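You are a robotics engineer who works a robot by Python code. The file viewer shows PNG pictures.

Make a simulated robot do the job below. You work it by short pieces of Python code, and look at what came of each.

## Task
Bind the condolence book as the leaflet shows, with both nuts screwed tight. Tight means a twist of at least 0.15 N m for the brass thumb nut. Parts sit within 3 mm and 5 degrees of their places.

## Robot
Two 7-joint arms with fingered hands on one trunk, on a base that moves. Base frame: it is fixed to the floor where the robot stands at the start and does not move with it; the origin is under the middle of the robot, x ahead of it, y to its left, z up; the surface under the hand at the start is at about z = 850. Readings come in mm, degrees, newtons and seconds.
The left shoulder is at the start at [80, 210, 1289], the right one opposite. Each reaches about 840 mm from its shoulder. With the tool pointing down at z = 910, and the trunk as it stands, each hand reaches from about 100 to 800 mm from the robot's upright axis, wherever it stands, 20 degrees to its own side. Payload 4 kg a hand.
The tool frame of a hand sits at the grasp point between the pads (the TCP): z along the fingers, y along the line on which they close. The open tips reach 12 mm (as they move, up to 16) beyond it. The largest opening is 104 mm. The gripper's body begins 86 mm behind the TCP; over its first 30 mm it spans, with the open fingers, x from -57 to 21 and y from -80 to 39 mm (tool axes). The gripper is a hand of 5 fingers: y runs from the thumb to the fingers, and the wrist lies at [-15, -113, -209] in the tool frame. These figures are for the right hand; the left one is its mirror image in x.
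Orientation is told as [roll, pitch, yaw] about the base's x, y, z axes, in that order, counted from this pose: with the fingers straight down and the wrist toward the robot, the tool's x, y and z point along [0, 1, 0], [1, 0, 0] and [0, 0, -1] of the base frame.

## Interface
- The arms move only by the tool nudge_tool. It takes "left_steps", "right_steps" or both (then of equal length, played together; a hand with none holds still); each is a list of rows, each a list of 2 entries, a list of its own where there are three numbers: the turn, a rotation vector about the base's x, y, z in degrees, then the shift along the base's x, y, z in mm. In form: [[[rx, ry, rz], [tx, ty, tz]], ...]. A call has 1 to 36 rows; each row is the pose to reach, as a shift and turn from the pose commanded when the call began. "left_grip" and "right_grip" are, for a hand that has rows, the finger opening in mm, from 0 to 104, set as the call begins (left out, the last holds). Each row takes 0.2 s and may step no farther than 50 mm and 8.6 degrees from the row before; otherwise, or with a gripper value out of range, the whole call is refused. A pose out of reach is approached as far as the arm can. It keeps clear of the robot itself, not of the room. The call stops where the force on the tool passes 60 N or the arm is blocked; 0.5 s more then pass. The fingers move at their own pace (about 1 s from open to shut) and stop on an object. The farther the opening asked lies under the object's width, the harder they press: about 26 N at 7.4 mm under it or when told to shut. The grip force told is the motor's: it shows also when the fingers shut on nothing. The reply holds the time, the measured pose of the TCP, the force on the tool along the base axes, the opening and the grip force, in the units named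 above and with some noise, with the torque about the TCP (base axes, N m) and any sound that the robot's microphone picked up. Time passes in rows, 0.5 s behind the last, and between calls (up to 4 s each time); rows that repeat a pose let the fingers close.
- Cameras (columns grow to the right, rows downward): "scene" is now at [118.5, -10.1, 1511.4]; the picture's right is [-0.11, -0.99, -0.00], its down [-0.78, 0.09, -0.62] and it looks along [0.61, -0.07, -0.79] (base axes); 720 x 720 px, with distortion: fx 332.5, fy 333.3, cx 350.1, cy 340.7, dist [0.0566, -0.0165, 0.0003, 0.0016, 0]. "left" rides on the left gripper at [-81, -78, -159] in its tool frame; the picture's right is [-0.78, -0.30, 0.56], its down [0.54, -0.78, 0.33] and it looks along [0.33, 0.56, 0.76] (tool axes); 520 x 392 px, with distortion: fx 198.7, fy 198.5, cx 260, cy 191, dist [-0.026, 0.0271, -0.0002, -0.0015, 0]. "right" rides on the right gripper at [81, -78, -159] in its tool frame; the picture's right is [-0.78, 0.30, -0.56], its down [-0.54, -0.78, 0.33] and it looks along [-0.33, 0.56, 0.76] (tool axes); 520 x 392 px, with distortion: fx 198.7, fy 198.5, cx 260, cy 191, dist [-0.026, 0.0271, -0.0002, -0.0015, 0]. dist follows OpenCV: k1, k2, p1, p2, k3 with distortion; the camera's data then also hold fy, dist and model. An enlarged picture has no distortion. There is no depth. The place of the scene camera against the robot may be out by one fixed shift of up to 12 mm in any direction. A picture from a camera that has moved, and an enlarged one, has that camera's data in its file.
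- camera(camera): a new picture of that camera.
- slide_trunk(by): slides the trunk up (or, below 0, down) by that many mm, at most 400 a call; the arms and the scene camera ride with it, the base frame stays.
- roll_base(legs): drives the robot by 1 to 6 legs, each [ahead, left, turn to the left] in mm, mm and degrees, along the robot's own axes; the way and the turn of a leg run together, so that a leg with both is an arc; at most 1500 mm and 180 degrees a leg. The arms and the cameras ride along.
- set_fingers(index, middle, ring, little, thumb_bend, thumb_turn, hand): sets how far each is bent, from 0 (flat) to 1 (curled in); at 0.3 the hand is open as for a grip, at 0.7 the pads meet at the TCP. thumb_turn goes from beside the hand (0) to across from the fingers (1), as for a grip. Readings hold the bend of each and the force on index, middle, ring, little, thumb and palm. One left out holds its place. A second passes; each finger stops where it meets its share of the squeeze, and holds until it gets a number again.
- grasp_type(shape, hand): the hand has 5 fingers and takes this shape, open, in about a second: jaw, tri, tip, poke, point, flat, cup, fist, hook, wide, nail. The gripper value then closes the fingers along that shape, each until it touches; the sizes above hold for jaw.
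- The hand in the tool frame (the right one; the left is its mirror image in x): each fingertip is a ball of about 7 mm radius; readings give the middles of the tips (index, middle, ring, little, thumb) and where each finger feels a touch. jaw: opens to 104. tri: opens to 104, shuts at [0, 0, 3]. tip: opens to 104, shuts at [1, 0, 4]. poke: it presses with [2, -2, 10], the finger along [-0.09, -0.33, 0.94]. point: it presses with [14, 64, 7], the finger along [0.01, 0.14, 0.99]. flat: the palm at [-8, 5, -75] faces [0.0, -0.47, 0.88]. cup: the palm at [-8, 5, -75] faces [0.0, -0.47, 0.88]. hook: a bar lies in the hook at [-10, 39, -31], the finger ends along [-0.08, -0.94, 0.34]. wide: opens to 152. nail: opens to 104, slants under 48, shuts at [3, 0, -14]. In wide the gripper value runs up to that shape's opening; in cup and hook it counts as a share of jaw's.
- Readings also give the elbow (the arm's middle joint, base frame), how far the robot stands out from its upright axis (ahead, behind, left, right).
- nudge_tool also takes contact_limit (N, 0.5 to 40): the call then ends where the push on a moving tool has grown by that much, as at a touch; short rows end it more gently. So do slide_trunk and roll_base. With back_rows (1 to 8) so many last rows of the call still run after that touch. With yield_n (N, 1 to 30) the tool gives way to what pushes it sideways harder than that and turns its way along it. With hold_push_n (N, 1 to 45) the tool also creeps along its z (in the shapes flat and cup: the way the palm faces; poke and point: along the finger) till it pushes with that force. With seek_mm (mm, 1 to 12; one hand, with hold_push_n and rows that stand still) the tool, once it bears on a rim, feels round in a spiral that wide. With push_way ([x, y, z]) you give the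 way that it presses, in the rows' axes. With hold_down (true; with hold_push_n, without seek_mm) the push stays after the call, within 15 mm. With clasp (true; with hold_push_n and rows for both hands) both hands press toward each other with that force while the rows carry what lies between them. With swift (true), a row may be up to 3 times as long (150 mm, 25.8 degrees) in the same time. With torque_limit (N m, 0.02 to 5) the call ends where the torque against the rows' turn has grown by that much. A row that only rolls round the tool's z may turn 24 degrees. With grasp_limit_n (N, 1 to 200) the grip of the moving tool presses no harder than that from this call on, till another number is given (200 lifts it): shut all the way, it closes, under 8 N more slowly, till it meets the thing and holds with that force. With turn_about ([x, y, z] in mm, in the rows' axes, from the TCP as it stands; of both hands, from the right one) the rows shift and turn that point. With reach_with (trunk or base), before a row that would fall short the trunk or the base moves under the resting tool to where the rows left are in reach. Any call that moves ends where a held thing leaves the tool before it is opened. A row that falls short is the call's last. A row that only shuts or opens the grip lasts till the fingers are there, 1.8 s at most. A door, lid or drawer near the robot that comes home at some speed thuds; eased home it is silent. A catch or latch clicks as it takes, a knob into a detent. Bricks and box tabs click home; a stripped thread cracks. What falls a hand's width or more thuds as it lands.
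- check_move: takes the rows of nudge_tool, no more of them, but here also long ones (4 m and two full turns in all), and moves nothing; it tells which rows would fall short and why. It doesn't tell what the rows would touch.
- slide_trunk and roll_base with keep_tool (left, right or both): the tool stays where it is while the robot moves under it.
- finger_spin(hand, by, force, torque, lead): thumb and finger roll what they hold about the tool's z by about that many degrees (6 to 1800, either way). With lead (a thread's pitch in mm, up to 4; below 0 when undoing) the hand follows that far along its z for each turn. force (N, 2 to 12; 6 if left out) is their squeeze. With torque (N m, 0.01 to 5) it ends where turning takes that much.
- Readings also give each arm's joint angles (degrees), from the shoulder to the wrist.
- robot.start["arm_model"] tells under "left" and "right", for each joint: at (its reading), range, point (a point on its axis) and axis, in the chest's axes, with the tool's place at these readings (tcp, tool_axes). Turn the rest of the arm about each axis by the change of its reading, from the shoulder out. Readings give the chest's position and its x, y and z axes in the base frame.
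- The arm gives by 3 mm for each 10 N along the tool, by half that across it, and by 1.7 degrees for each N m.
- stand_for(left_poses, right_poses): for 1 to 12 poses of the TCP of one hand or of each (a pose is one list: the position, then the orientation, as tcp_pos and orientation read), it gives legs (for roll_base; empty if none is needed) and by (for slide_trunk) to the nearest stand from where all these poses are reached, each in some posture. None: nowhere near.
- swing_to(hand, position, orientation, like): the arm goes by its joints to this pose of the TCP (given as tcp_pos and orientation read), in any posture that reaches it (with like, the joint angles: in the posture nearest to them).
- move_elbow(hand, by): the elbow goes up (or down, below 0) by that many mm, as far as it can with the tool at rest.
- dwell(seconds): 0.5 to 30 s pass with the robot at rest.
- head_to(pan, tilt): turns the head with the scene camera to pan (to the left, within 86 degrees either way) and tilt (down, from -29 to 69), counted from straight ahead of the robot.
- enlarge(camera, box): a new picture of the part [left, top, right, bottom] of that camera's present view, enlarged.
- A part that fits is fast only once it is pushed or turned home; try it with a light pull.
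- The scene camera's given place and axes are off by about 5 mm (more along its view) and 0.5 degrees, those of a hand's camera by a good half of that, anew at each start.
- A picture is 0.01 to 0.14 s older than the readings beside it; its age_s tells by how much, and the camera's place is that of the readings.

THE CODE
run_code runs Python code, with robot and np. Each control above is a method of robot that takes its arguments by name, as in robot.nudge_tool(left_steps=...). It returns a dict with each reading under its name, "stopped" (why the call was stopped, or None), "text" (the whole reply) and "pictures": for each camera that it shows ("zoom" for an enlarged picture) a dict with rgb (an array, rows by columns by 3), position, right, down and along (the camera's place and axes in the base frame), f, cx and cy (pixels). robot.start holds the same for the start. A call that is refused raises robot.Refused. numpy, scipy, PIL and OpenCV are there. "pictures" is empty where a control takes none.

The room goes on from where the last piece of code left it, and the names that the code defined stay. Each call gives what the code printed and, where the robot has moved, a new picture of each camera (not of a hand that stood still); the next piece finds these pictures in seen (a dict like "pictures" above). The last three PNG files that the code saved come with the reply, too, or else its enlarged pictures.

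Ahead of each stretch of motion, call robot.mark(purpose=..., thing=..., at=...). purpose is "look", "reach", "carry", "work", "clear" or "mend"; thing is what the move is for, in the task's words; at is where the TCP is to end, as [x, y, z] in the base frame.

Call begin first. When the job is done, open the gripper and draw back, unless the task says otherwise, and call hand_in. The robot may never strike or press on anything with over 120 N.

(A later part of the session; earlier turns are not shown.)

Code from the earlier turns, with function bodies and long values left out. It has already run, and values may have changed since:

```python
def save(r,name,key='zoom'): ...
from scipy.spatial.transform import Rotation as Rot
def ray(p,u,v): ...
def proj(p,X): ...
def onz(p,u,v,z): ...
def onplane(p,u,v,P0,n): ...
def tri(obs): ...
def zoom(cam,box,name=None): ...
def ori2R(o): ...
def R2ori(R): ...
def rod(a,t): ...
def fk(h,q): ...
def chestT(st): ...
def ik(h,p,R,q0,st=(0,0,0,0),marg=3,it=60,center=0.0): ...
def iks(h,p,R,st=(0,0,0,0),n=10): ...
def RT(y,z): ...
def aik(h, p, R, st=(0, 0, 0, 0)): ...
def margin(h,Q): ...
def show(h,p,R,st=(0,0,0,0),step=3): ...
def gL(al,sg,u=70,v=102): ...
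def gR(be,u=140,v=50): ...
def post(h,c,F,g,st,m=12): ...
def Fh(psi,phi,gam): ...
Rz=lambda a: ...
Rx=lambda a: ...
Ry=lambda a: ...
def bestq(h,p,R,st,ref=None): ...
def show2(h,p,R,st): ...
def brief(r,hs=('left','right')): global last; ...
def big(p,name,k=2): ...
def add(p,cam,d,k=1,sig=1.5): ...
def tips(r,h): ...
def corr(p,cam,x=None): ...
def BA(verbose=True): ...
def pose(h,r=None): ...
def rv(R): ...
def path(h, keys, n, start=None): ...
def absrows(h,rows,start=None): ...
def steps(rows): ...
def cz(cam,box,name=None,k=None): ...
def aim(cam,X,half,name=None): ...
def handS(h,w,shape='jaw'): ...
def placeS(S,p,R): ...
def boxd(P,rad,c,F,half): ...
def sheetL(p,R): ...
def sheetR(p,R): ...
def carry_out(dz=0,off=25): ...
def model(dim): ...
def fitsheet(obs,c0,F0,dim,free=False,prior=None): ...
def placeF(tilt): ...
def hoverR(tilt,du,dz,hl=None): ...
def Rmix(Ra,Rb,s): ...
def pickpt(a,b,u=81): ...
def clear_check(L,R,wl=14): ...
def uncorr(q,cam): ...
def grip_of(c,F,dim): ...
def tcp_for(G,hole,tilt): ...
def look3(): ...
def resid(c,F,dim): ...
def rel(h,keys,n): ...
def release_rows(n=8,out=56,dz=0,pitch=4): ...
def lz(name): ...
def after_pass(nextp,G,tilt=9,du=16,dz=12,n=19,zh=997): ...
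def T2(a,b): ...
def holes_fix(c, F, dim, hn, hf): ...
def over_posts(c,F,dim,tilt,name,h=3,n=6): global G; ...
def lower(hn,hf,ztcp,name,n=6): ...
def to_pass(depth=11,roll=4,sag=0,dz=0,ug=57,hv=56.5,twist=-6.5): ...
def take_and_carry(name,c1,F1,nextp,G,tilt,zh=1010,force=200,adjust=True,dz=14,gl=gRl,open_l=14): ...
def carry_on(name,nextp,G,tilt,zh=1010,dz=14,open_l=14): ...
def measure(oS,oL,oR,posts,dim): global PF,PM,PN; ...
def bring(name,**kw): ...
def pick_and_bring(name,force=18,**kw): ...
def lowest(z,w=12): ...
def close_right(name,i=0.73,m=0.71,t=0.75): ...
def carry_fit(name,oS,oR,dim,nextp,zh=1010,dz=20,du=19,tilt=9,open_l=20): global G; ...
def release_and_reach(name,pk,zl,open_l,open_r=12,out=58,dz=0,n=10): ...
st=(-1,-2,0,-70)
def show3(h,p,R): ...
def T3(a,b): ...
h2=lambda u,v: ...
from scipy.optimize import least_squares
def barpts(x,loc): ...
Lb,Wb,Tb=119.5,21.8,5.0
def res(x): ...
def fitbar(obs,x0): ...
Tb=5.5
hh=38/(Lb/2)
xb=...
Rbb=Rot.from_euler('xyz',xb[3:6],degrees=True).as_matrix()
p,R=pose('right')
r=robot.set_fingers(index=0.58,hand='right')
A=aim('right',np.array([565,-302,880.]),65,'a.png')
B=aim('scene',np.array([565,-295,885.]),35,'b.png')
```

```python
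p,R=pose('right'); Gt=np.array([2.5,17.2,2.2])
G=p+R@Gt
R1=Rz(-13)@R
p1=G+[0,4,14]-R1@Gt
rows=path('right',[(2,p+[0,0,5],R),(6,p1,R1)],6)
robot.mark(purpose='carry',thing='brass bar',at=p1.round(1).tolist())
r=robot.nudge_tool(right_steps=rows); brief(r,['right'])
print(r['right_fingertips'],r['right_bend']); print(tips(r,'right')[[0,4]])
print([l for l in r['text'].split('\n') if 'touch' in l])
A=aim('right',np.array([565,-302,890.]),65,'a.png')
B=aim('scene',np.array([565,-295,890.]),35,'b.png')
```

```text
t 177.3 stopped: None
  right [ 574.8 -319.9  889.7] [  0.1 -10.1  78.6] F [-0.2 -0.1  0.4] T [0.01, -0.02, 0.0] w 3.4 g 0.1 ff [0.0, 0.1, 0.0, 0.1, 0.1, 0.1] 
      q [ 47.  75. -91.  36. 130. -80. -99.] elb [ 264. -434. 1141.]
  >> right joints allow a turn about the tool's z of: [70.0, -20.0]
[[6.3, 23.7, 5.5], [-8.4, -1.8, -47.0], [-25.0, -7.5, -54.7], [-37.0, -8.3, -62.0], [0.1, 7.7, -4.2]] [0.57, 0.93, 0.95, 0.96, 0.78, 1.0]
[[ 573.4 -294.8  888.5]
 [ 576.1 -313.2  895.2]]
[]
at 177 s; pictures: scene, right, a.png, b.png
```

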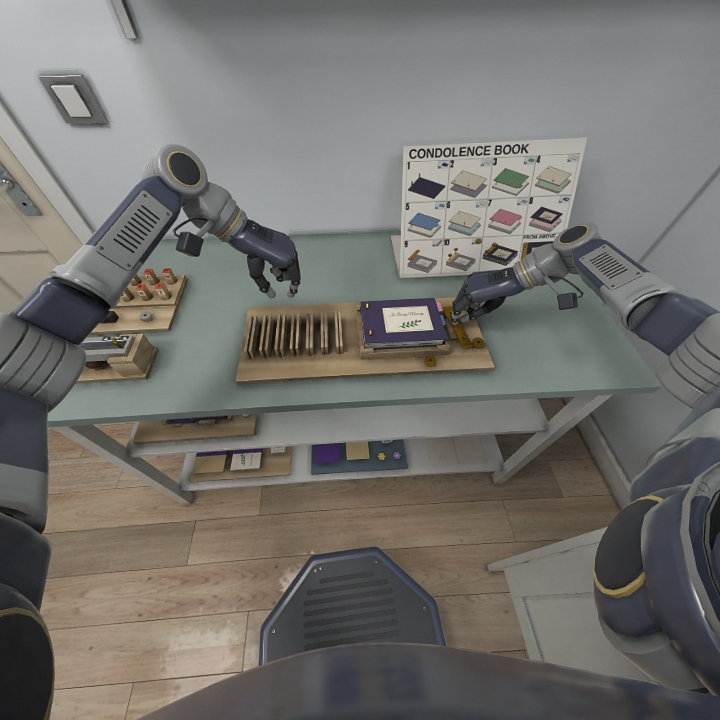

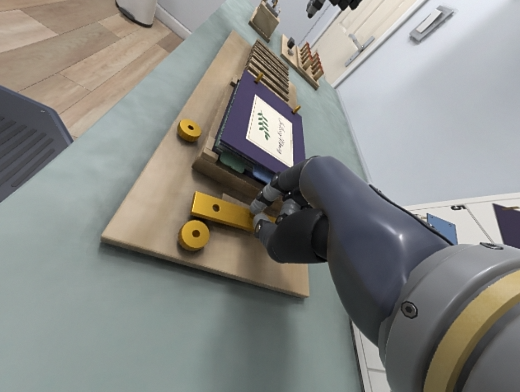

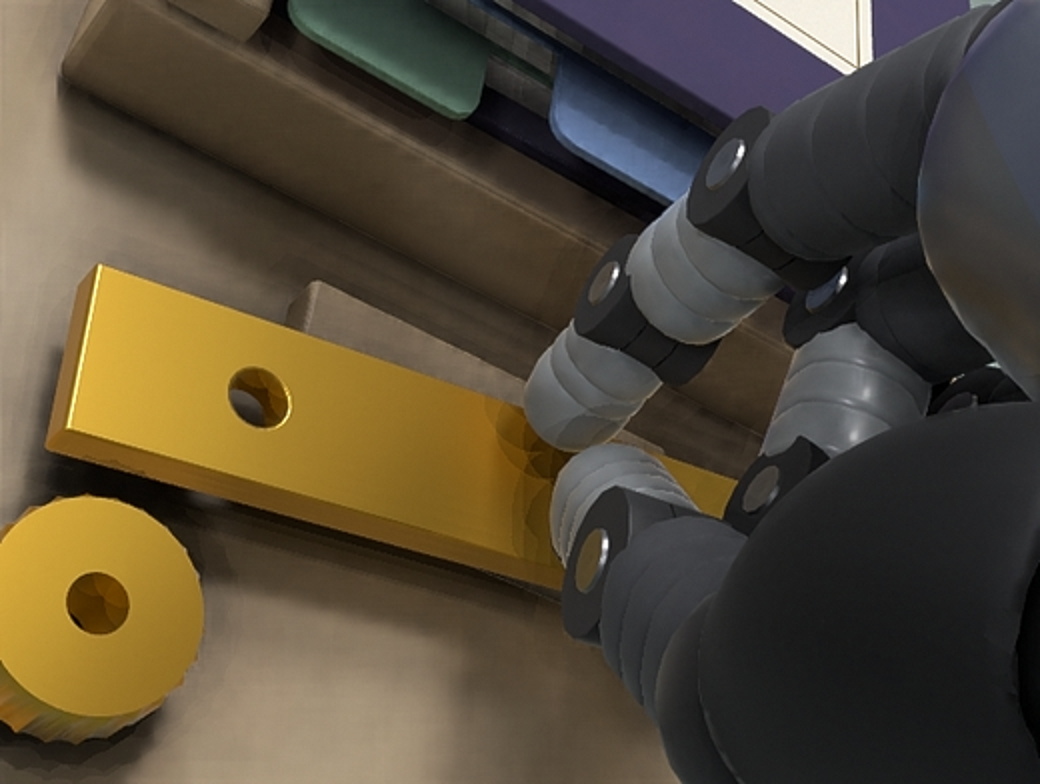

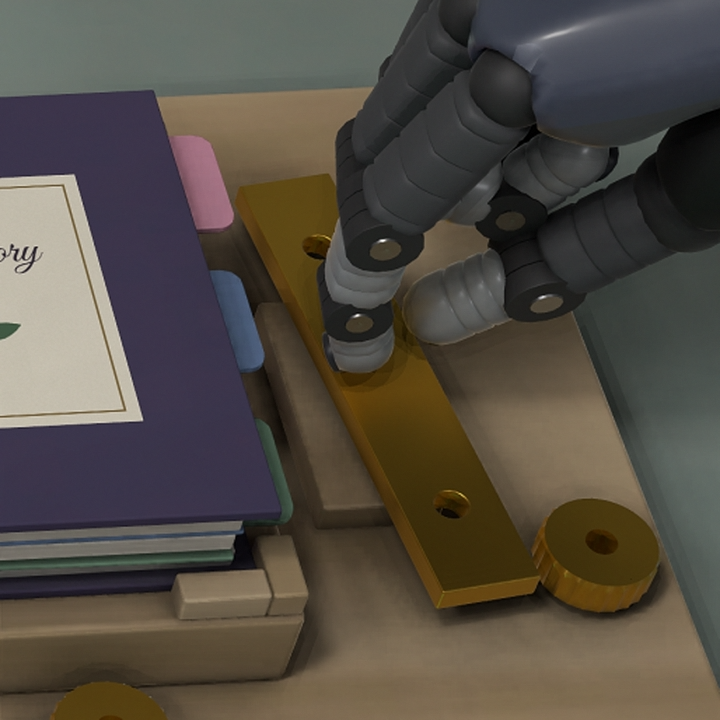

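```python
xb=fitbar([(B,1,(-1,1,1),(442,594)),(B,1,(-1,1,-1),(439,608)),(B,1,(-1,-1,1),(539,579)),(B,1,(-1,-1,-1),(535,594)),(B,1,(1,1,1),(241,186)),(B,1,(1,-1,1),(329,174)),(B,1,(-hh,0,1),(451,504)),
 (A,2,(-1,1,1),(100,265)),(A,2,(-1,-1,1),(68,430)),(A,2,(-1,-1,-1),(47,447)),(A,2,(-hh,0,1),(260,398))],[575,-305,877,-5,0,12])
for n,a,b in [('TL',(442,594),(100,265)),('TR',(539,579),(68,430)),('BR',(535,594),(47,447)),('hole',(451,504),(260,398)),('nut2',(601,542),(98,603)),('ped',(319,510),(316,281))]: print(n,tri([(B,*a),(A,*h2(*b))]))
for uv in [(442,594),(539,579),(241,186),(329,174),(451,504),(317,246)]: print(onz(B,*uv,877.3))
for yaw in [0,3,-3]:
    show3('right',[575,-303,875.],ori2R([0,0,yaw]))
print(st)
show3('right',[582,-103,915.],ori2R([0,0,-3]))
C=aim('scene',np.array([590,-280,880.]),60,'a.png')
C2_=aim('left',np.array([600,-270,890.]),50,'b.png')
```

```text
bar [ 573.9 -305.6  874.9   -0.3   -0.     4.3] res [0.4 2.1 3.3 0.4 1.3 3.  2.  2.3 0.8 0.6 0.8 0.7 0.2 0.5 2.5 1.  2.8 0.1 1.8 1.7 1.  0.5]
TL (array([ 513.8, -299.2,  877.1]), [0.4, 0.4])
TR (array([ 515.4, -320.7,  877.1]), [0.5, 0.5])
BR (array([ 514.8, -321. ,  872.5]), [0.5, 0.5])
hole (array([ 536. , -308.5,  877.9]), [0.1, 0.1])
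nut2 (array([ 523.8, -337.7,  876.1]), [0.1, 0.1])
ped (array([ 543.4, -283.5,  870.2]), [0.1, 0.1])
[ 513.2 -299.1  877.3]
[ 514.7 -320.7  877.3]
[ 633.1 -290.7  877.3]
[ 634.5 -312.   877.3]
[ 536.4 -308.8  877.3]
[ 612.8 -302.5  877.3]
[ 575. -303.  875.] wrist [ 462. -318. 1084.]
      [ 20.  29.  -6.  84.  11. -77. -13.] elb [ 201. -256.  948.] m 38
      [ 41.  34. -38.  84.  22. -74.  -1.] elb [ 187. -321.  962.] m 41
      [ 54.  43. -61.  84.  31. -68.  10.] elb [ 182. -380.  994.] m 47
      [ 60.  54. -78.  84.  40. -61.  21.] elb [ 185. -428. 1041.] m 47
      [ 61.  66. -92.  84.  48. -53.  31.] elb [ 197. -460. 1099.] m 46
      [  59.   78. -105.   84.   55.  -43.   42.] elb [ 216. -473. 1163.] m 42
      [  55.   89. -118.   84.   60.  -33.   52.] elb [ 240. -465. 1225.] m 29
      [  48.   99. -132.   84.   63.  -23.   64.] elb [ 268. -438. 1281.] m 15
      [  61.   66.  -92.   84. -132.   53. -149.] elb [ 197. -460. 1099.] m 23
      [  59.   78. -105.   84. -125.   43. -138.] elb [ 216. -473. 1163.] m 34
      [  55.   89. -118.   84. -120.   33. -128.] elb [ 240. -465. 1225.] m 29
      [  48.   99. -132.   84. -117.   23. -116.] elb [ 268. -438. 1281.] m 15
[ 575. -303.  875.] wrist [ 462. -324. 1084.]
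      [ 21.  29.  -7.  83.  14. -77. -16.] elb [ 201. -260.  949.] m 38
      [ 42.  34. -38.  83.  24. -73.  -4.] elb [ 187. -324.  963.] m 42
      [ 55.  43. -61.  83.  34. -67.   7.] elb [ 181. -383.  995.] m 48
      [ 60.  55. -78.  83.  43. -60.  17.] elb [ 184. -430. 1043.] m 47
      [ 61.  66. -92.  83.  51. -51.  27.] elb [ 196. -462. 1101.] m 46
      [  59.   78. -105.   83.   58.  -41.   36.] elb [ 215. -474. 1164.] m 42
      [  55.   89. -118.   83.   64.  -31.   46.] elb [ 239. -466. 1226.] m 29
      [  61.   62.  -88.   83. -131.   54. -156.] elb [ 191. -453. 1081.] m 16
      [  60.   74. -101.   83. -124.   45. -147.] elb [ 208. -472. 1143.] m 25
      [  57.   86. -114.   83. -118.   35. -137.] elb [ 230. -471. 1206.] m 33
      [  51.   96. -127.   83. -114.   24. -127.] elb [ 257. -450. 1264.] m 20
[ 575. -303.  875.] wrist [ 461. -312. 1084.]
      [ 18.  29.  -5.  85.   9. -77.  -9.] elb [ 200. -252.  947.] m 38
      [ 41.  33. -37.  85.  19. -74.   3.] elb [ 187. -318.  960.] m 41
      [ 54.  42. -61.  85.  29. -69.  14.] elb [ 182. -378.  992.] m 46
      [ 59.  54. -78.  85.  38. -62.  25.] elb [ 186. -426. 1039.] m 48
      [ 60.  66. -92.  85.  45. -54.  36.] elb [ 199. -458. 1097.] m 47
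      [  59.   78. -105.   85.   52.  -45.   46.] elb [ 218. -471. 1161.] m 42
      [  54.   89. -118.   85.   57.  -35.   57.] elb [ 242. -464. 1224.] m 29
      [  47.   99. -131.   85.   60.  -25.   70.] elb [ 269. -437. 1280.] m 16
      [  60.   62.  -88.   85. -137.   57. -148.] elb [ 194. -450. 1077.] m 24
      [  59.   74. -101.   85. -130.   48. -137.] elb [ 211. -469. 1140.] m 34
      [  56.   85. -113.   85. -124.   39. -127.] elb [ 234. -469. 1203.] m 34
      [  50.   96. -127.   85. -121.   29. -115.] elb [ 260. -448. 1262.] m 20
(-1, -2, 0, -70)
[ 582. -103.  915.] wrist [ 468. -112. 1124.]
      [ 11.  38. -37.  86.   5. -85.  30.] elb [ 249. -254.  975.] m 30
      [ 23.  47. -59.  86.  17. -82.  43.] elb [ 272. -309. 1010.] m 33
      [ 29.  59. -76.  86.  28. -78.  54.] elb [ 294. -349. 1061.] m 37
      [ 30.  71. -90.  86.  38. -71.  65.] elb [ 315. -371. 1122.] m 44
      [  29.   83. -102.   86.   48.  -63.   74.] elb [ 332. -372. 1189.] m 41
      [  25.   95. -116.   86.   56.  -53.   83.] elb [ 343. -353. 1254.] m 29
      [  18.  105. -130.   86.   64.  -42.   91.] elb [ 347. -315. 1311.] m 17
      [  30.   71.  -90.   86. -142.   71. -115.] elb [ 315. -371. 1122.] m 22
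      [  29.   83. -102.   86. -132.   63. -106.] elb [ 332. -372. 1189.] m 32
      [  25.   95. -116.   86. -124.   53.  -97.] elb [ 343. -353. 1254.] m 29
      [  18.  105. -130.   86. -116.   42.  -89.] elb [ 347. -315. 1311.] m 17
at 177 s; pictures: a.png, b.png
```

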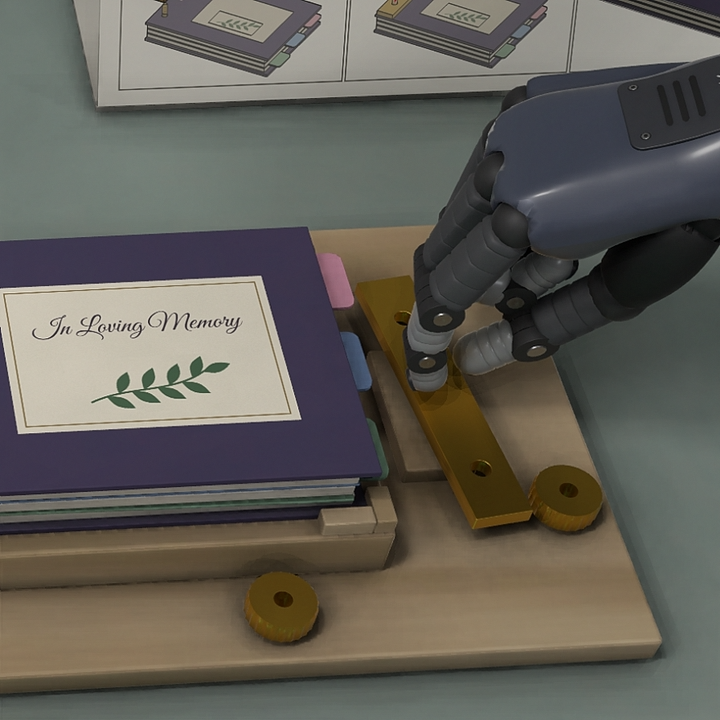

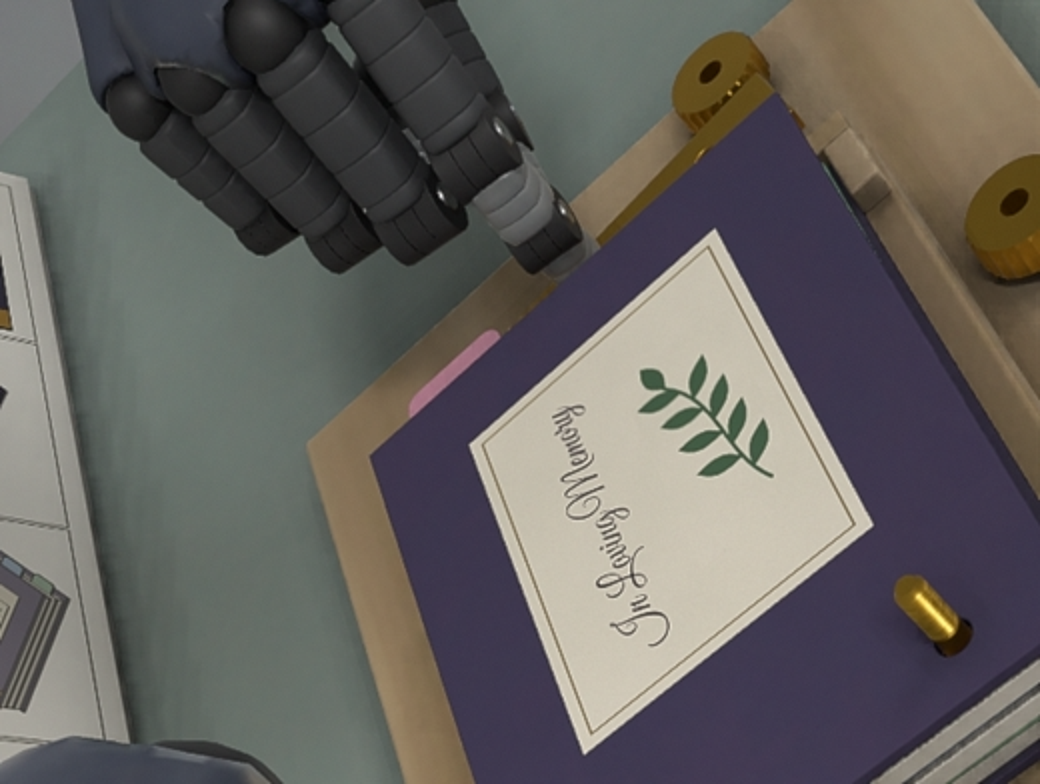

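```python
p,R=pose('right'); Rw=ori2R([0,0,4.2])
pH=np.array([574,-304,940.])
rows=path('right',[(3,p+[0,-3,30],Rmix(R,Rw,.1)),(14,pH,Rw)],14)
print(max(np.linalg.norm(np.diff(np.array([[0,0,0]]+[x[0] for x in rows]),axis=0),axis=1)))
print(robot.check_move(right_steps=rows)['text'])
robot.mark(purpose='mend',thing='brass bar',at=pH.tolist())
r=robot.nudge_tool(right_steps=rows); brief(r,['right'])
r=robot.grasp_type(shape='wide',hand='right'); brief(r,['right'])
print(r['right_fingertips'],r['right_bend']); print(tips(r,'right'))
A=aim('right',np.array([574,-305,900.]),100,'a.png')
B=aim('scene',np.array([574,-305,915.]),55,'b.png')
L_=aim('left',np.array([574,-305,950.]),60,'c.png')
```

```text
8.438768867554083
every row is in reach
right fingertips at the last pose, as now bent (base frame): [[597.0, -297.0, 934.0], [572.0, -313.0, 986.0], [568.0, -330.0, 994.0], [568.0, -342.0, 1002.0], [581.0, -304.0, 943.0]]
t 182.3 stopped: None
  right [ 573.4 -304.2  940.2] [-0.2  0.4  4.5] F [ 0.9  0.7 -0.1] T [0.02, -0.03, -0.03] w 3.4 g 0.1 ff [0.1, 0.0, 0.0, 0.1, 0.1, 0.1] 
      q [ 53.  50. -56.  88.  39. -77.   7.] elb [ 200. -397. 1016.]
  >> right joints allow a turn about the tool's z of: [80.0, -120.0]
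t 183.2 stopped: None
  right [ 573.4 -304.1  940.2] [-0.2  0.4  4.5] F [ 0.3 -0.2  0.4] T [0.0, -0.04, 0.02] w 147.2 g 0.1 ff [0.0, 0.0, 0.0, 0.1, 0.0, 0.0] 
      q [ 53.  50. -56.  88.  39. -77.   7.] elb [ 200. -397. 1016.]
[[6.3, 81.8, -13.2], [-10.6, 76.8, -11.1], [-29.4, 77.9, -12.7], [-46.0, 69.4, -29.0], [-1.9, -80.0, -11.2]] [0.15, 0.2, 0.17, 0.1, 0.0, 1.0]
[[ 654.5 -291.3  952.8]
 [ 650.9 -308.6  950.8]
 [ 653.5 -327.2  952.5]
 [ 646.4 -344.4  968.9]
 [ 493.9 -312.2  952. ]]
at 183 s; pictures: scene, right, a.png, b.png, c.png
```

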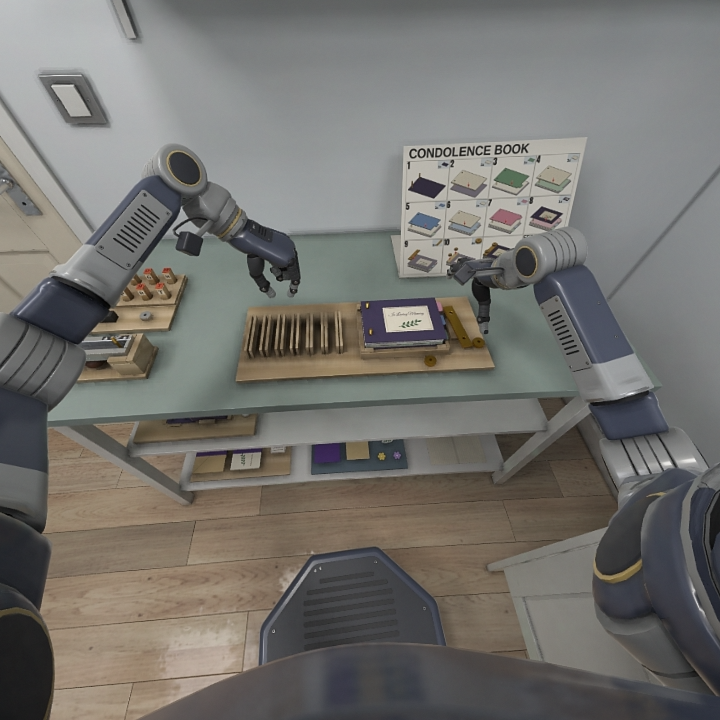

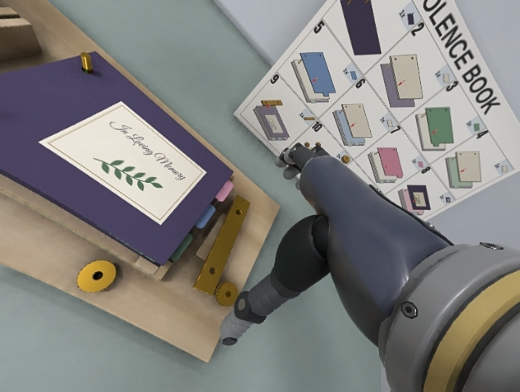

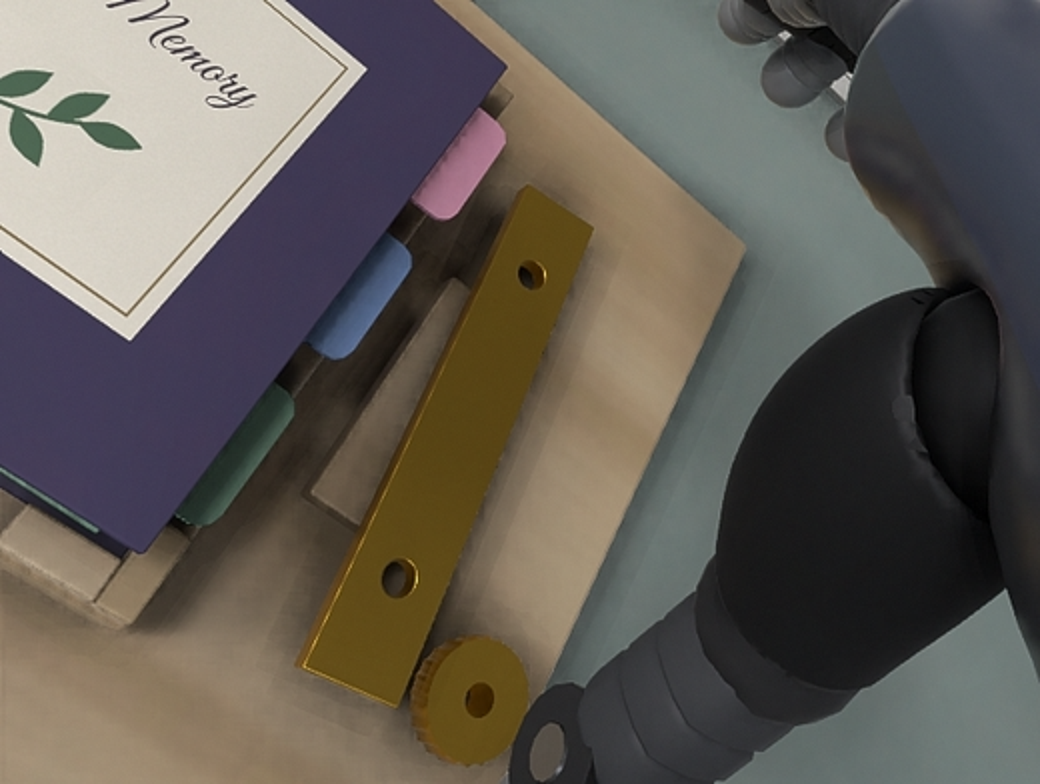

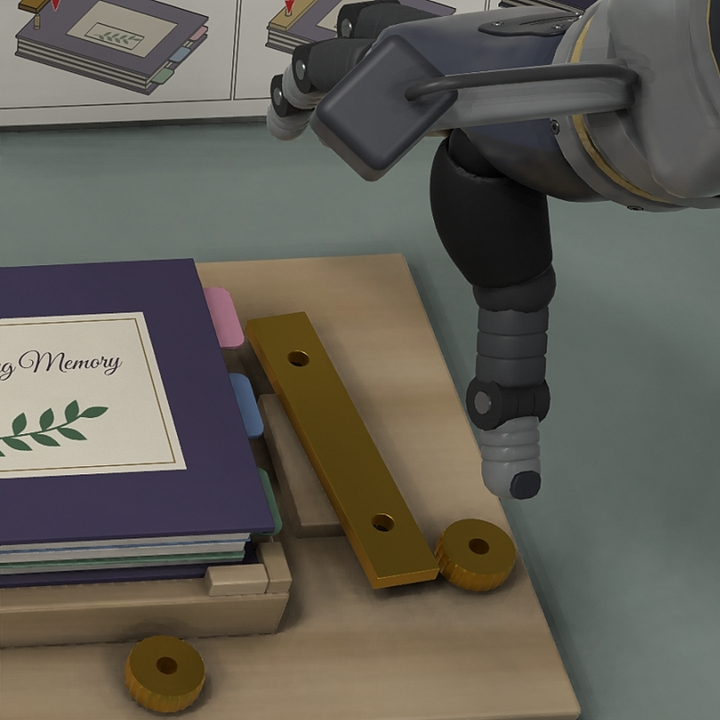

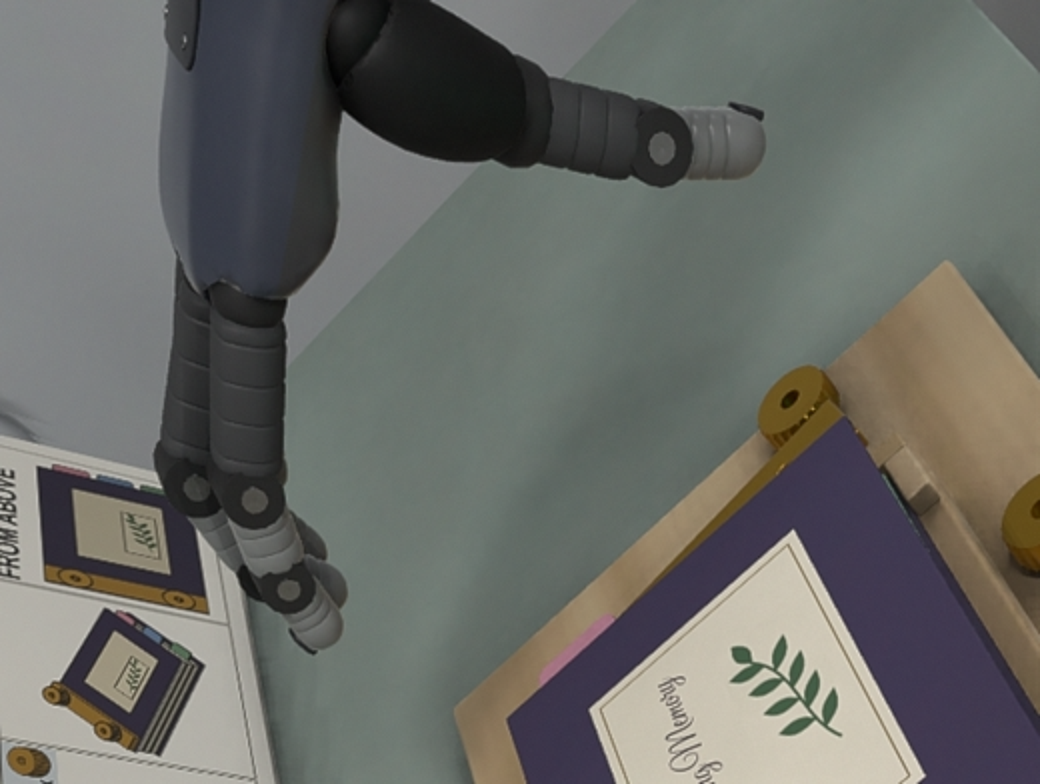

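```python
for n,a,b in [('nearL',(375,575),(305,662)),('nearR',(439,569),(399,703)),('farL',(248,320),(528,185)),('farR',(305,311),(593,228)),('holeN',(382,523),(398,578)),('holeF',(298,358),(532,275)),('nut2',(479,547),(480,700))]:
    print(n,tri([(B,*a),(A,*h2(*b))]),onz(A,*h2(*b),877.3).round(1))
print('th tip',tri([(B,510,470),(L_,*h2(732,142))]),'th IP',tri([(B,483,402),(L_,*h2(663,147))]))
print('idx tip',tri([(B,288,120),(L_,*h2(318,625))]),'idx DIP',tri([(B,277,95),(L_,*h2(289,590))]),'PIP',tri([(B,301,69),(L_,*h2(255,498))]))
pH=np.array([573.6,-302.8,897.])
rows=path('right',[(4,pH,Rw)],4)
robot.mark(purpose='reach',thing='brass bar',at=[573.6,-302.8,873.])
r=robot.nudge_tool(right_steps=rows,right_grip=130); brief(r,['right'])
print(r['right_fingertips'],r['right_bend']); print(tips(r,'right'))
A=aim('right',np.array([574,-305,890.]),100,'a.png')
B=aim('scene',np.array([574,-305,895.]),50,'b.png')
L_=aim('left',np.array([574,-305,930.]),60,'c.png')
```

```text
nearL (array([ 512.8, -297.7,  880. ]), [0.0, 0.0]) [ 513.  -298.6  877.3]
nearR (array([ 514.5, -320.3,  877.6]), [0.4, 0.4]) [ 514.6 -320.   877.3]
farL (array([ 627.4, -287.9,  882.7]), [0.4, 0.4]) [ 630.6 -289.6  877.3]
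farR (array([ 626.6, -307.6,  886.1]), [0.1, 0.1]) [ 632.2 -310.9  877.3]
holeN (array([ 533.9, -306.9,  879.8]), [0.2, 0.2]) [ 534.4 -307.6  877.3]
holeF (array([ 607.2, -300.1,  883. ]), [0.2, 0.2]) [ 610.2 -302.1  877.3]
nut2 (array([ 522.1, -336.7,  877.2]), [0.5, 0.5]) [ 522.2 -336.2  877.3]
th tip (array([ 494.5, -313.3,  954. ]), [0.5, 0.5]) th IP (array([ 508.9, -305.4,  968.9]), [0.3, 0.3])
idx tip (array([ 655.9, -294.7,  951.5]), [0.2, 0.2]) idx DIP (array([ 650.5, -285.3,  967.9]), [0.2, 0.2]) PIP (array([ 637.3, -284.2,  990.2]), [0.3, 0.3])
t 184.5 stopped: None
  right [ 574.2 -303.   895.6] [ 0.2 -0.3  4.1] F [0.4 0.4 0.8] T [0.03, 0.01, 0.0] w 129.4 g 0.1 ff [0.0, 0.0, 0.0, 0.0, 0.1, 0.1] 
      q [ 54.  44. -58.  86.  35. -71.   5.] elb [ 184. -383.  997.]
  >> right joints allow a turn about the tool's z of: [160.0, -110.0]
[[5.3, 68.9, -3.5], [-11.3, 71.2, -4.1], [-27.8, 72.9, -7.3], [-43.5, 68.9, -27.7], [-0.1, -69.0, -4.3]] [0.25, 0.24, 0.21, 0.13, 0.01, 1.0]
[[ 642.5 -292.8  899.5]
 [ 646.  -309.2  900. ]
 [ 648.9 -325.5  903.2]
 [ 645.9 -341.6  923.5]
 [ 505.4 -308.   899.5]]
at 185 s; pictures: scene, right, a.png, b.png, c.png
```

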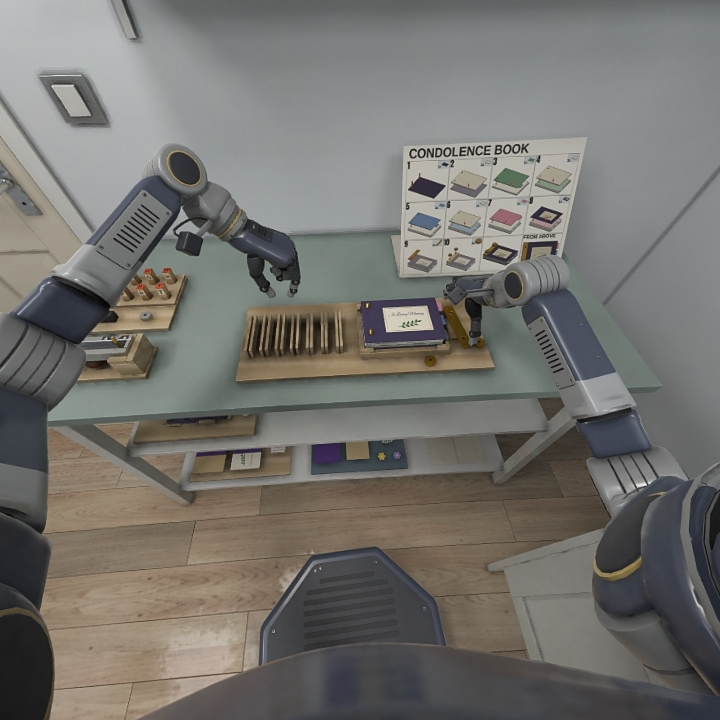

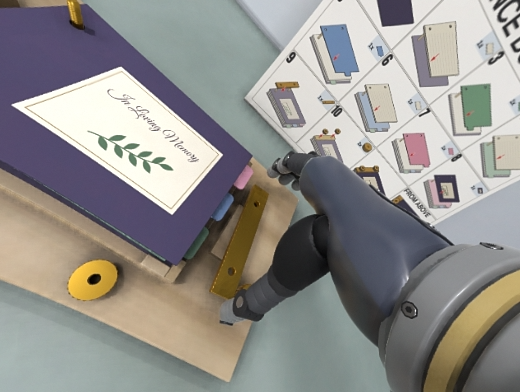

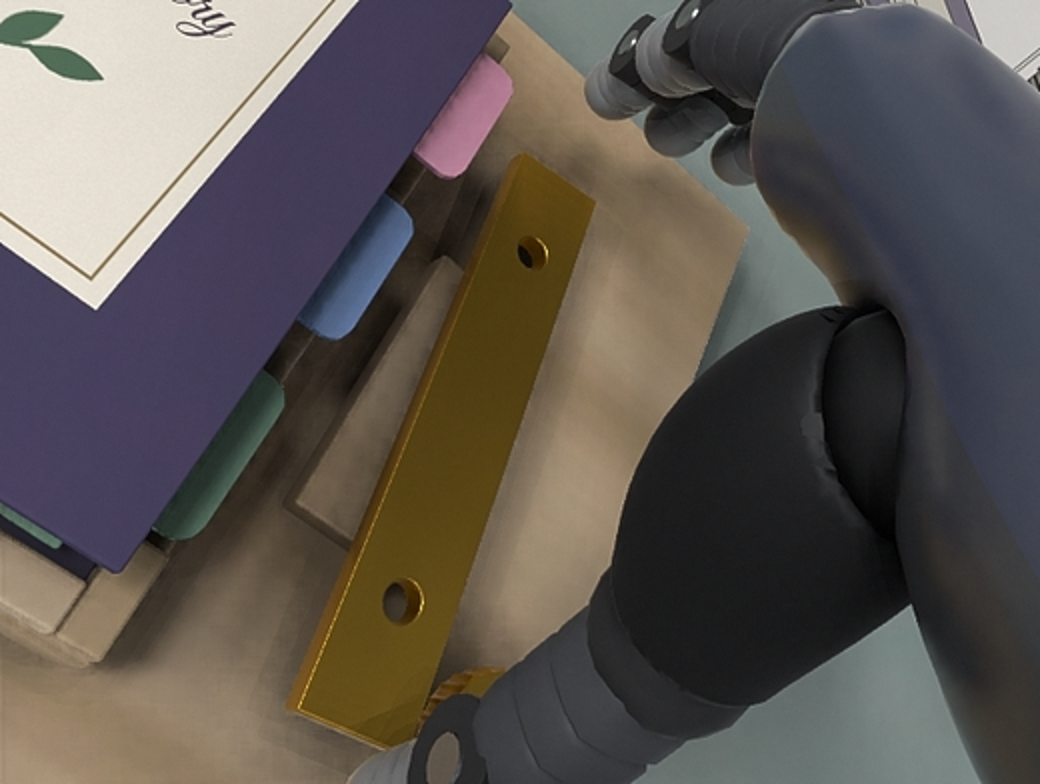

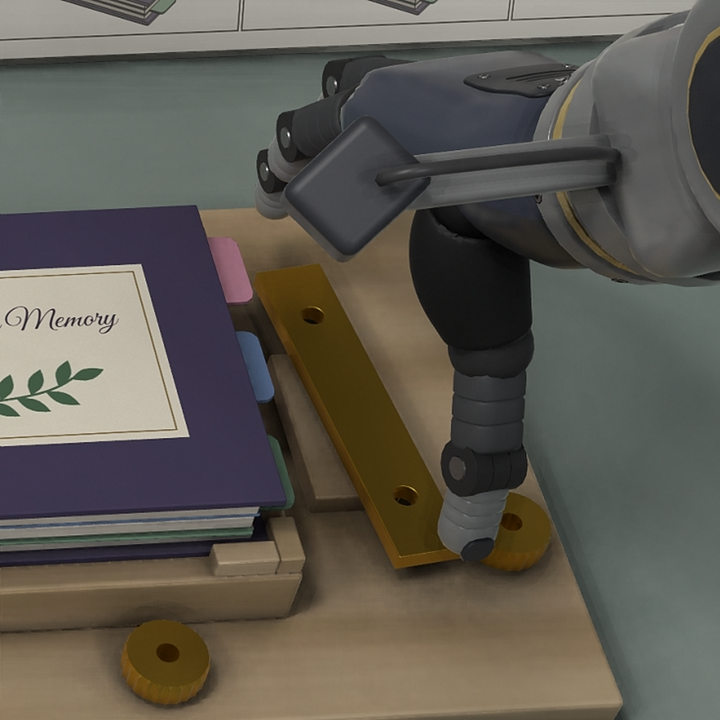

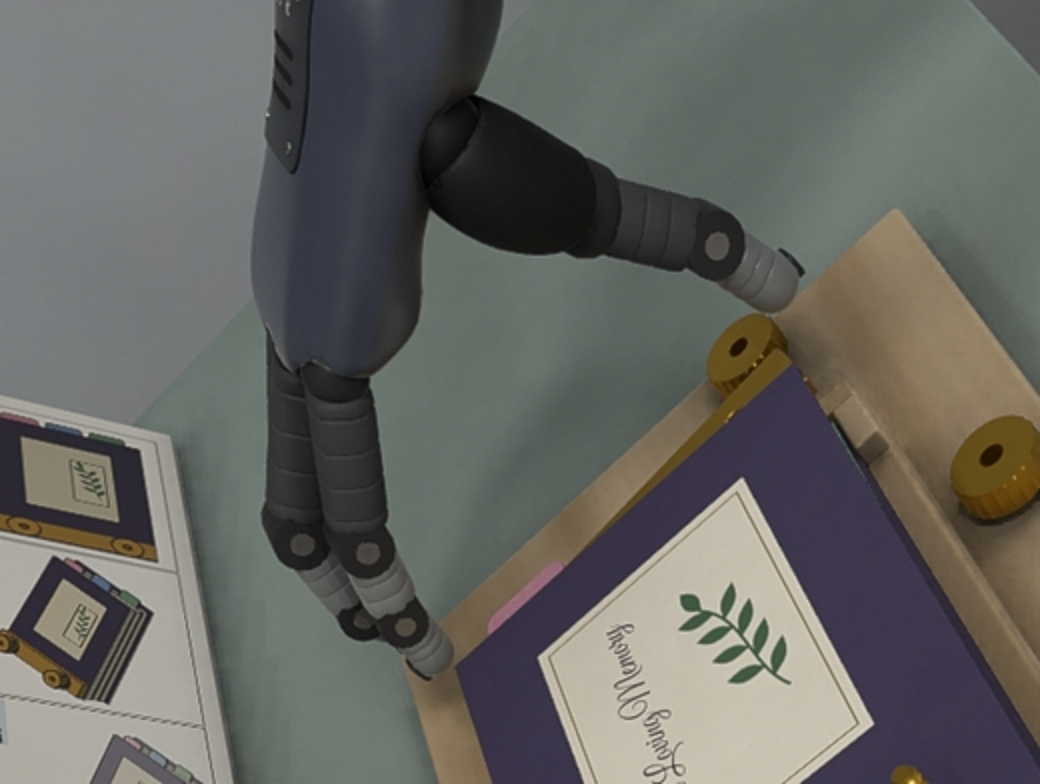

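```python
p,R=pose('right')
def tl_(X): return (R.T@(X-p)).round(1)
for n,a,b in [('th tip',(467,532),(773,287)),('th IP',(457,467),(717,243)),('idx tip',(272,200),(431,653)),('idx DIP',(263,170),(406,626)),('PIP',(285,135),(368,553))]:
    X,e=tri([(B,*a),(L_,*h2(*b))]); print(n,X.round(1),e,tl_(X))
for n,a,b in [('nearL',(399,556),(300,707)),('farL',(257,273),(524,154)),('farR',(320,264),(595,203)),('holeN',(405,495),(404,601)),('holeF',(313,315),(532,252))]:
    X=onz(A,*h2(*b),877.3); Y=onz(B,*a,877.3); print(n,X.round(1),tl_(X),Y.round(1),tl_(Y))
T=tips(last,'right')
print('tips in right zoom',(proj(A,T)*2).round(),'scene',proj(B,T).round(),'left',(proj(L_,T)*2).round())
```

```text
th tip [ 504.5 -310.8  899.7] [0.3, 0.3] [ -2.8 -70.1  -4.5]
th IP [ 509.6 -302.3  924.6] [0.4, 0.4] [  5.4 -64.3 -29.4]
idx tip [ 642.5 -292.9  901.3] [0.3, 0.3] [ 5.2 68.9 -5.4]
idx DIP [ 639.3 -285.1  917.9] [0.2, 0.2] [ 13.3  66.3 -21.9]
PIP [ 630.4 -284.2  941.2] [0.2, 0.2] [ 14.9  57.6 -45.3]
nearL [ 512.4 -296.7  877.3] [ 10.6 -61.3  18. ] [ 513.7 -299.4  877.3] [  7.8 -60.2  18. ]
farL [ 629.3 -287.8  877.3] [11.2 56.  18.6] [ 632.7 -290.3  877.3] [ 8.4 59.1 18.6]
farR [ 630.9 -308.6  877.3] [-9.7 56.1 18.6] [ 634.3 -312.2  877.3] [-13.5  59.2  18.6]
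holeN [ 534.4 -305.7  877.3] [  0.  -40.   18.1] [ 536.2 -308.7  877.3] [ -3.1 -38.4  18.1]
holeF [ 609.5 -299.6  877.3] [ 0.8 35.3 18.5] [ 612.2 -303.1  877.3] [-2.8 37.8 18.5]
tips in right zoom [[618.  87.]
 [678. 121.]
 [743. 150.]
 [857. 170.]
 [398. 800.]] scene [[271. 203.]
 [317. 190.]
 [365. 173.]
 [433. 129.]
 [457. 530.]] left [[436. 657.]
 [414. 633.]
 [389. 604.]
 [336. 527.]
 [775. 294.]]
at 185 s; pictures: none, as the robot has not moved
```

```python
p,R=pose('right')
pG=np.array([572.6,-302.2,872.0])
d=pG-p
rows=[[[0,0,0],(d*[1,1,f]).round(2).tolist()] for f in (.2,.45,.7,.9,1.)]
robot.mark(purpose='reach',thing='brass bar',at=pG.tolist())
r=robot.nudge_tool(right_steps=rows,right_grip=137,contact_limit=4); brief(r,['right'])
print(r['right_fingertips']); print(tips(r,'right'))
A=aim('right',np.array([574,-305,880.]),110,'a.png')
B=aim('scene',np.array([574,-305,885.]),45,'b.png')
```

```text
t 186.0 stopped: None
  right [ 571.7 -303.   872.3] [ 0.2 -0.3  4.1] F [-0.1 -0.8  0. ] T [-0.01, -0.01, 0.04] w 136.4 g 0.0 ff [0.1, 0.0, 0.1, 0.0, 0.0, 0.0] 
      q [ 55.  41. -59.  85.  34. -68.   4.] elb [ 174. -376.  986.]
  >> right joints allow a turn about the tool's z of: [150.0, -110.0]
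[[6.4, 74.4, -8.2], [-11.5, 75.1, -6.1], [-27.6, 76.5, -11.0], [-44.0, 70.7, -31.5], [0.1, -75.9, -7.5]]
[[ 645.4 -291.3  880.9]
 [ 647.4 -309.1  878.8]
 [ 649.9 -325.1  883.6]
 [ 645.2 -342.   904. ]
 [ 496.  -308.4  879.4]]
at 186 s; pictures: scene, right, a.png, b.png
```

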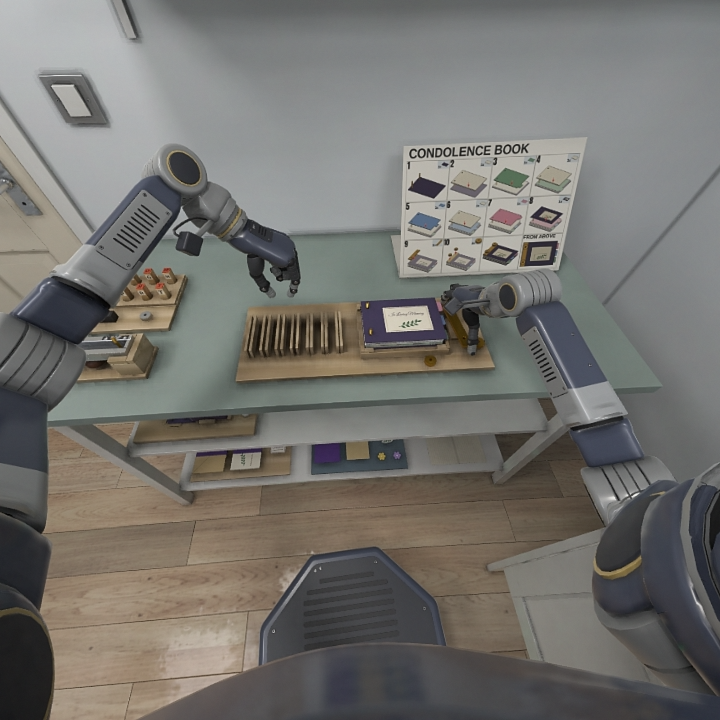

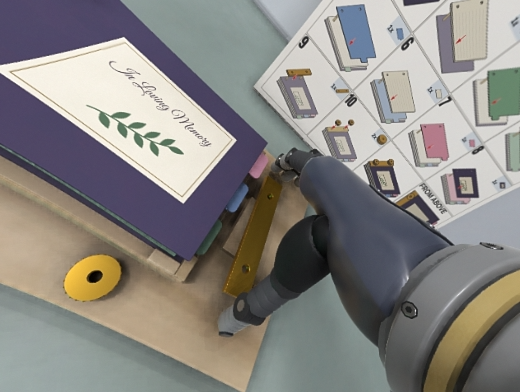

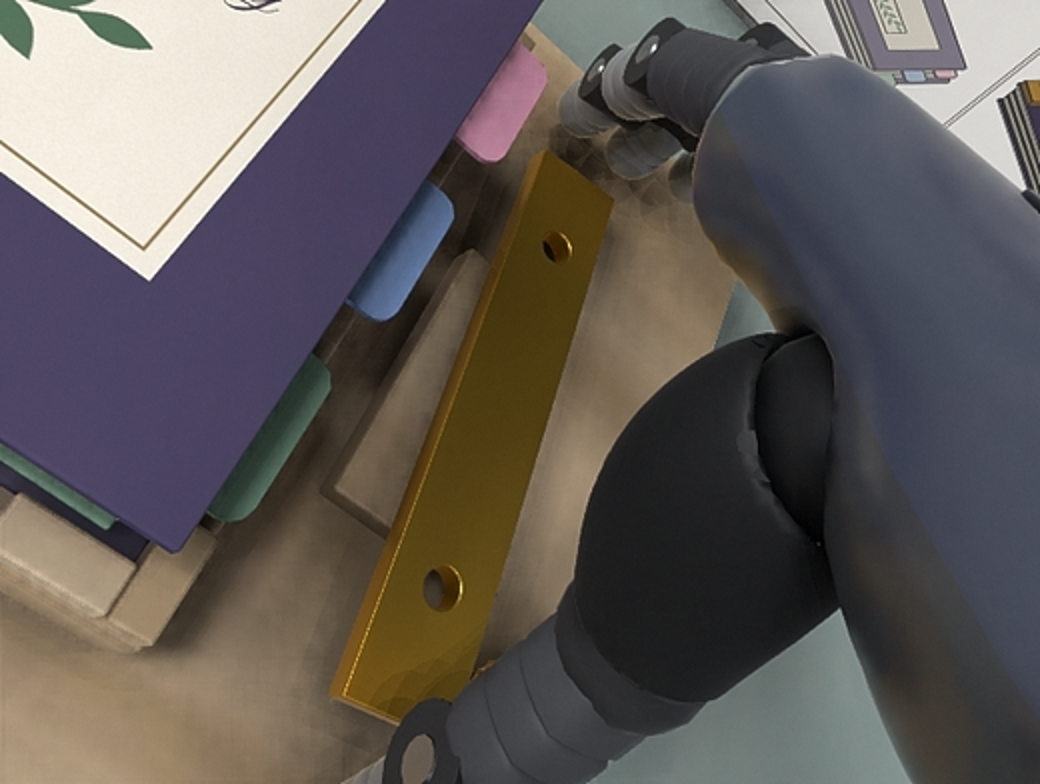

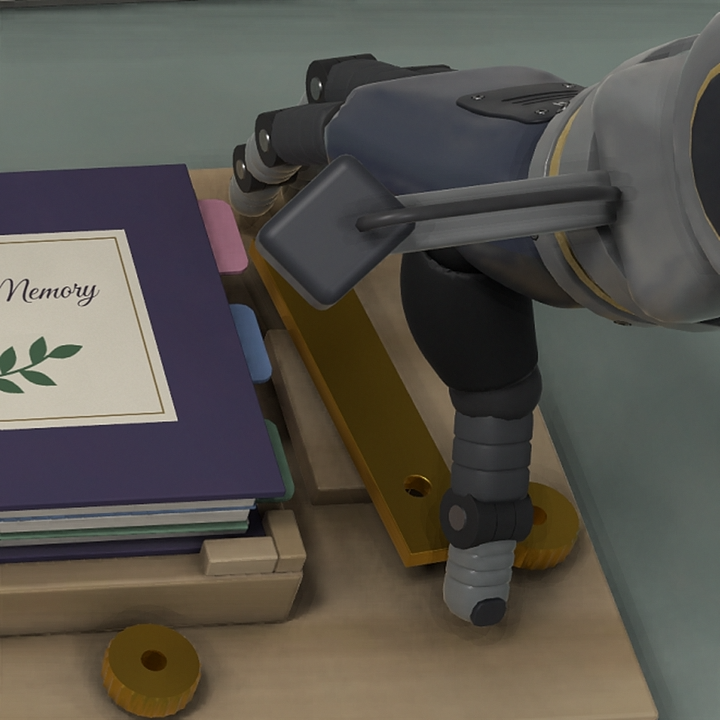

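```python
p,R=pose('right')
for z in (877.3,875,873):
    P=[onz(A,*h2(*b),z) for b in [(345,695),(543,152),(613,198),(442,587),(557,247)]]
    print(z,[tl_(x).tolist() for x in P],np.linalg.norm(P[0]-P[1]).round(1),np.linalg.norm(P[3]-P[4]).round(1))
robot.mark(purpose='reach',thing='brass bar',at=[571.7,-303,870.8])
r=robot.nudge_tool(right_steps=[[[0,0,0],[0.5,0,-1.5]]]*4,right_grip=110,grasp_limit_n=15); brief(r,['right'])
print(r['right_fingertips']); print(tips(r,'right'))
print([l for l in r['text'].split('\n') if 'touch' in l])
A=aim('right',np.array([574,-305,880.]),110,'a.png')
B=aim('scene',np.array([574,-305,885.]),45,'b.png')
```

```text
877.3 [[9.9, -59.0, -5.3], [10.8, 58.5, -4.7], [-10.5, 59.9, -4.7], [-0.3, -37.5, -5.2], [-0.5, 38.4, -4.8]] 117.5 75.9
875 [[8.9, -58.7, -3.0], [9.7, 60.6, -2.3], [-11.9, 61.9, -2.4], [-1.6, -36.9, -2.9], [-1.7, 40.1, -2.5]] 119.3 77.0
873 [[8.0, -58.5, -1.0], [8.8, 62.3, -0.3], [-13.1, 63.7, -0.4], [-2.6, -36.4, -0.9], [-2.7, 41.6, -0.5]] 120.8 78.0
t 187.3 stopped: None
  right [ 571.7 -302.6  871.9] [ 0.2 -0.5  4. ] F [-1.9 -0.7  2. ] T [0.02, -0.11, 0.02] w 115.9 g 14.9 ff [10.2, 6.1, 0.0, 0.0, 17.5, 0.1] 
      q [ 55.  41. -59.  85.  34. -68.   4.] elb [ 176. -373.  984.]
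  >> right joints allow a turn about the tool's z of: [150.0, -110.0]
[[6.0, 66.8, -1.0], [-10.9, 64.7, 1.1], [-27.9, 58.8, 0.4], [-42.8, 55.8, -19.5], [1.0, -64.8, -0.5]]
[[ 637.9 -292.   873.5]
 [ 637.  -309.   871.3]
 [ 632.3 -326.3  871.9]
 [ 630.2 -341.5  891.7]
 [ 507.  -306.1  871.8]]
['right_touch: [[6.6, 61.3, -5.1], [-10.4, 61.2, 1.4], -, -, [1.0, -58.4, -6.0]]']
at 187 s; pictures: scene, right, a.png, b.png
```

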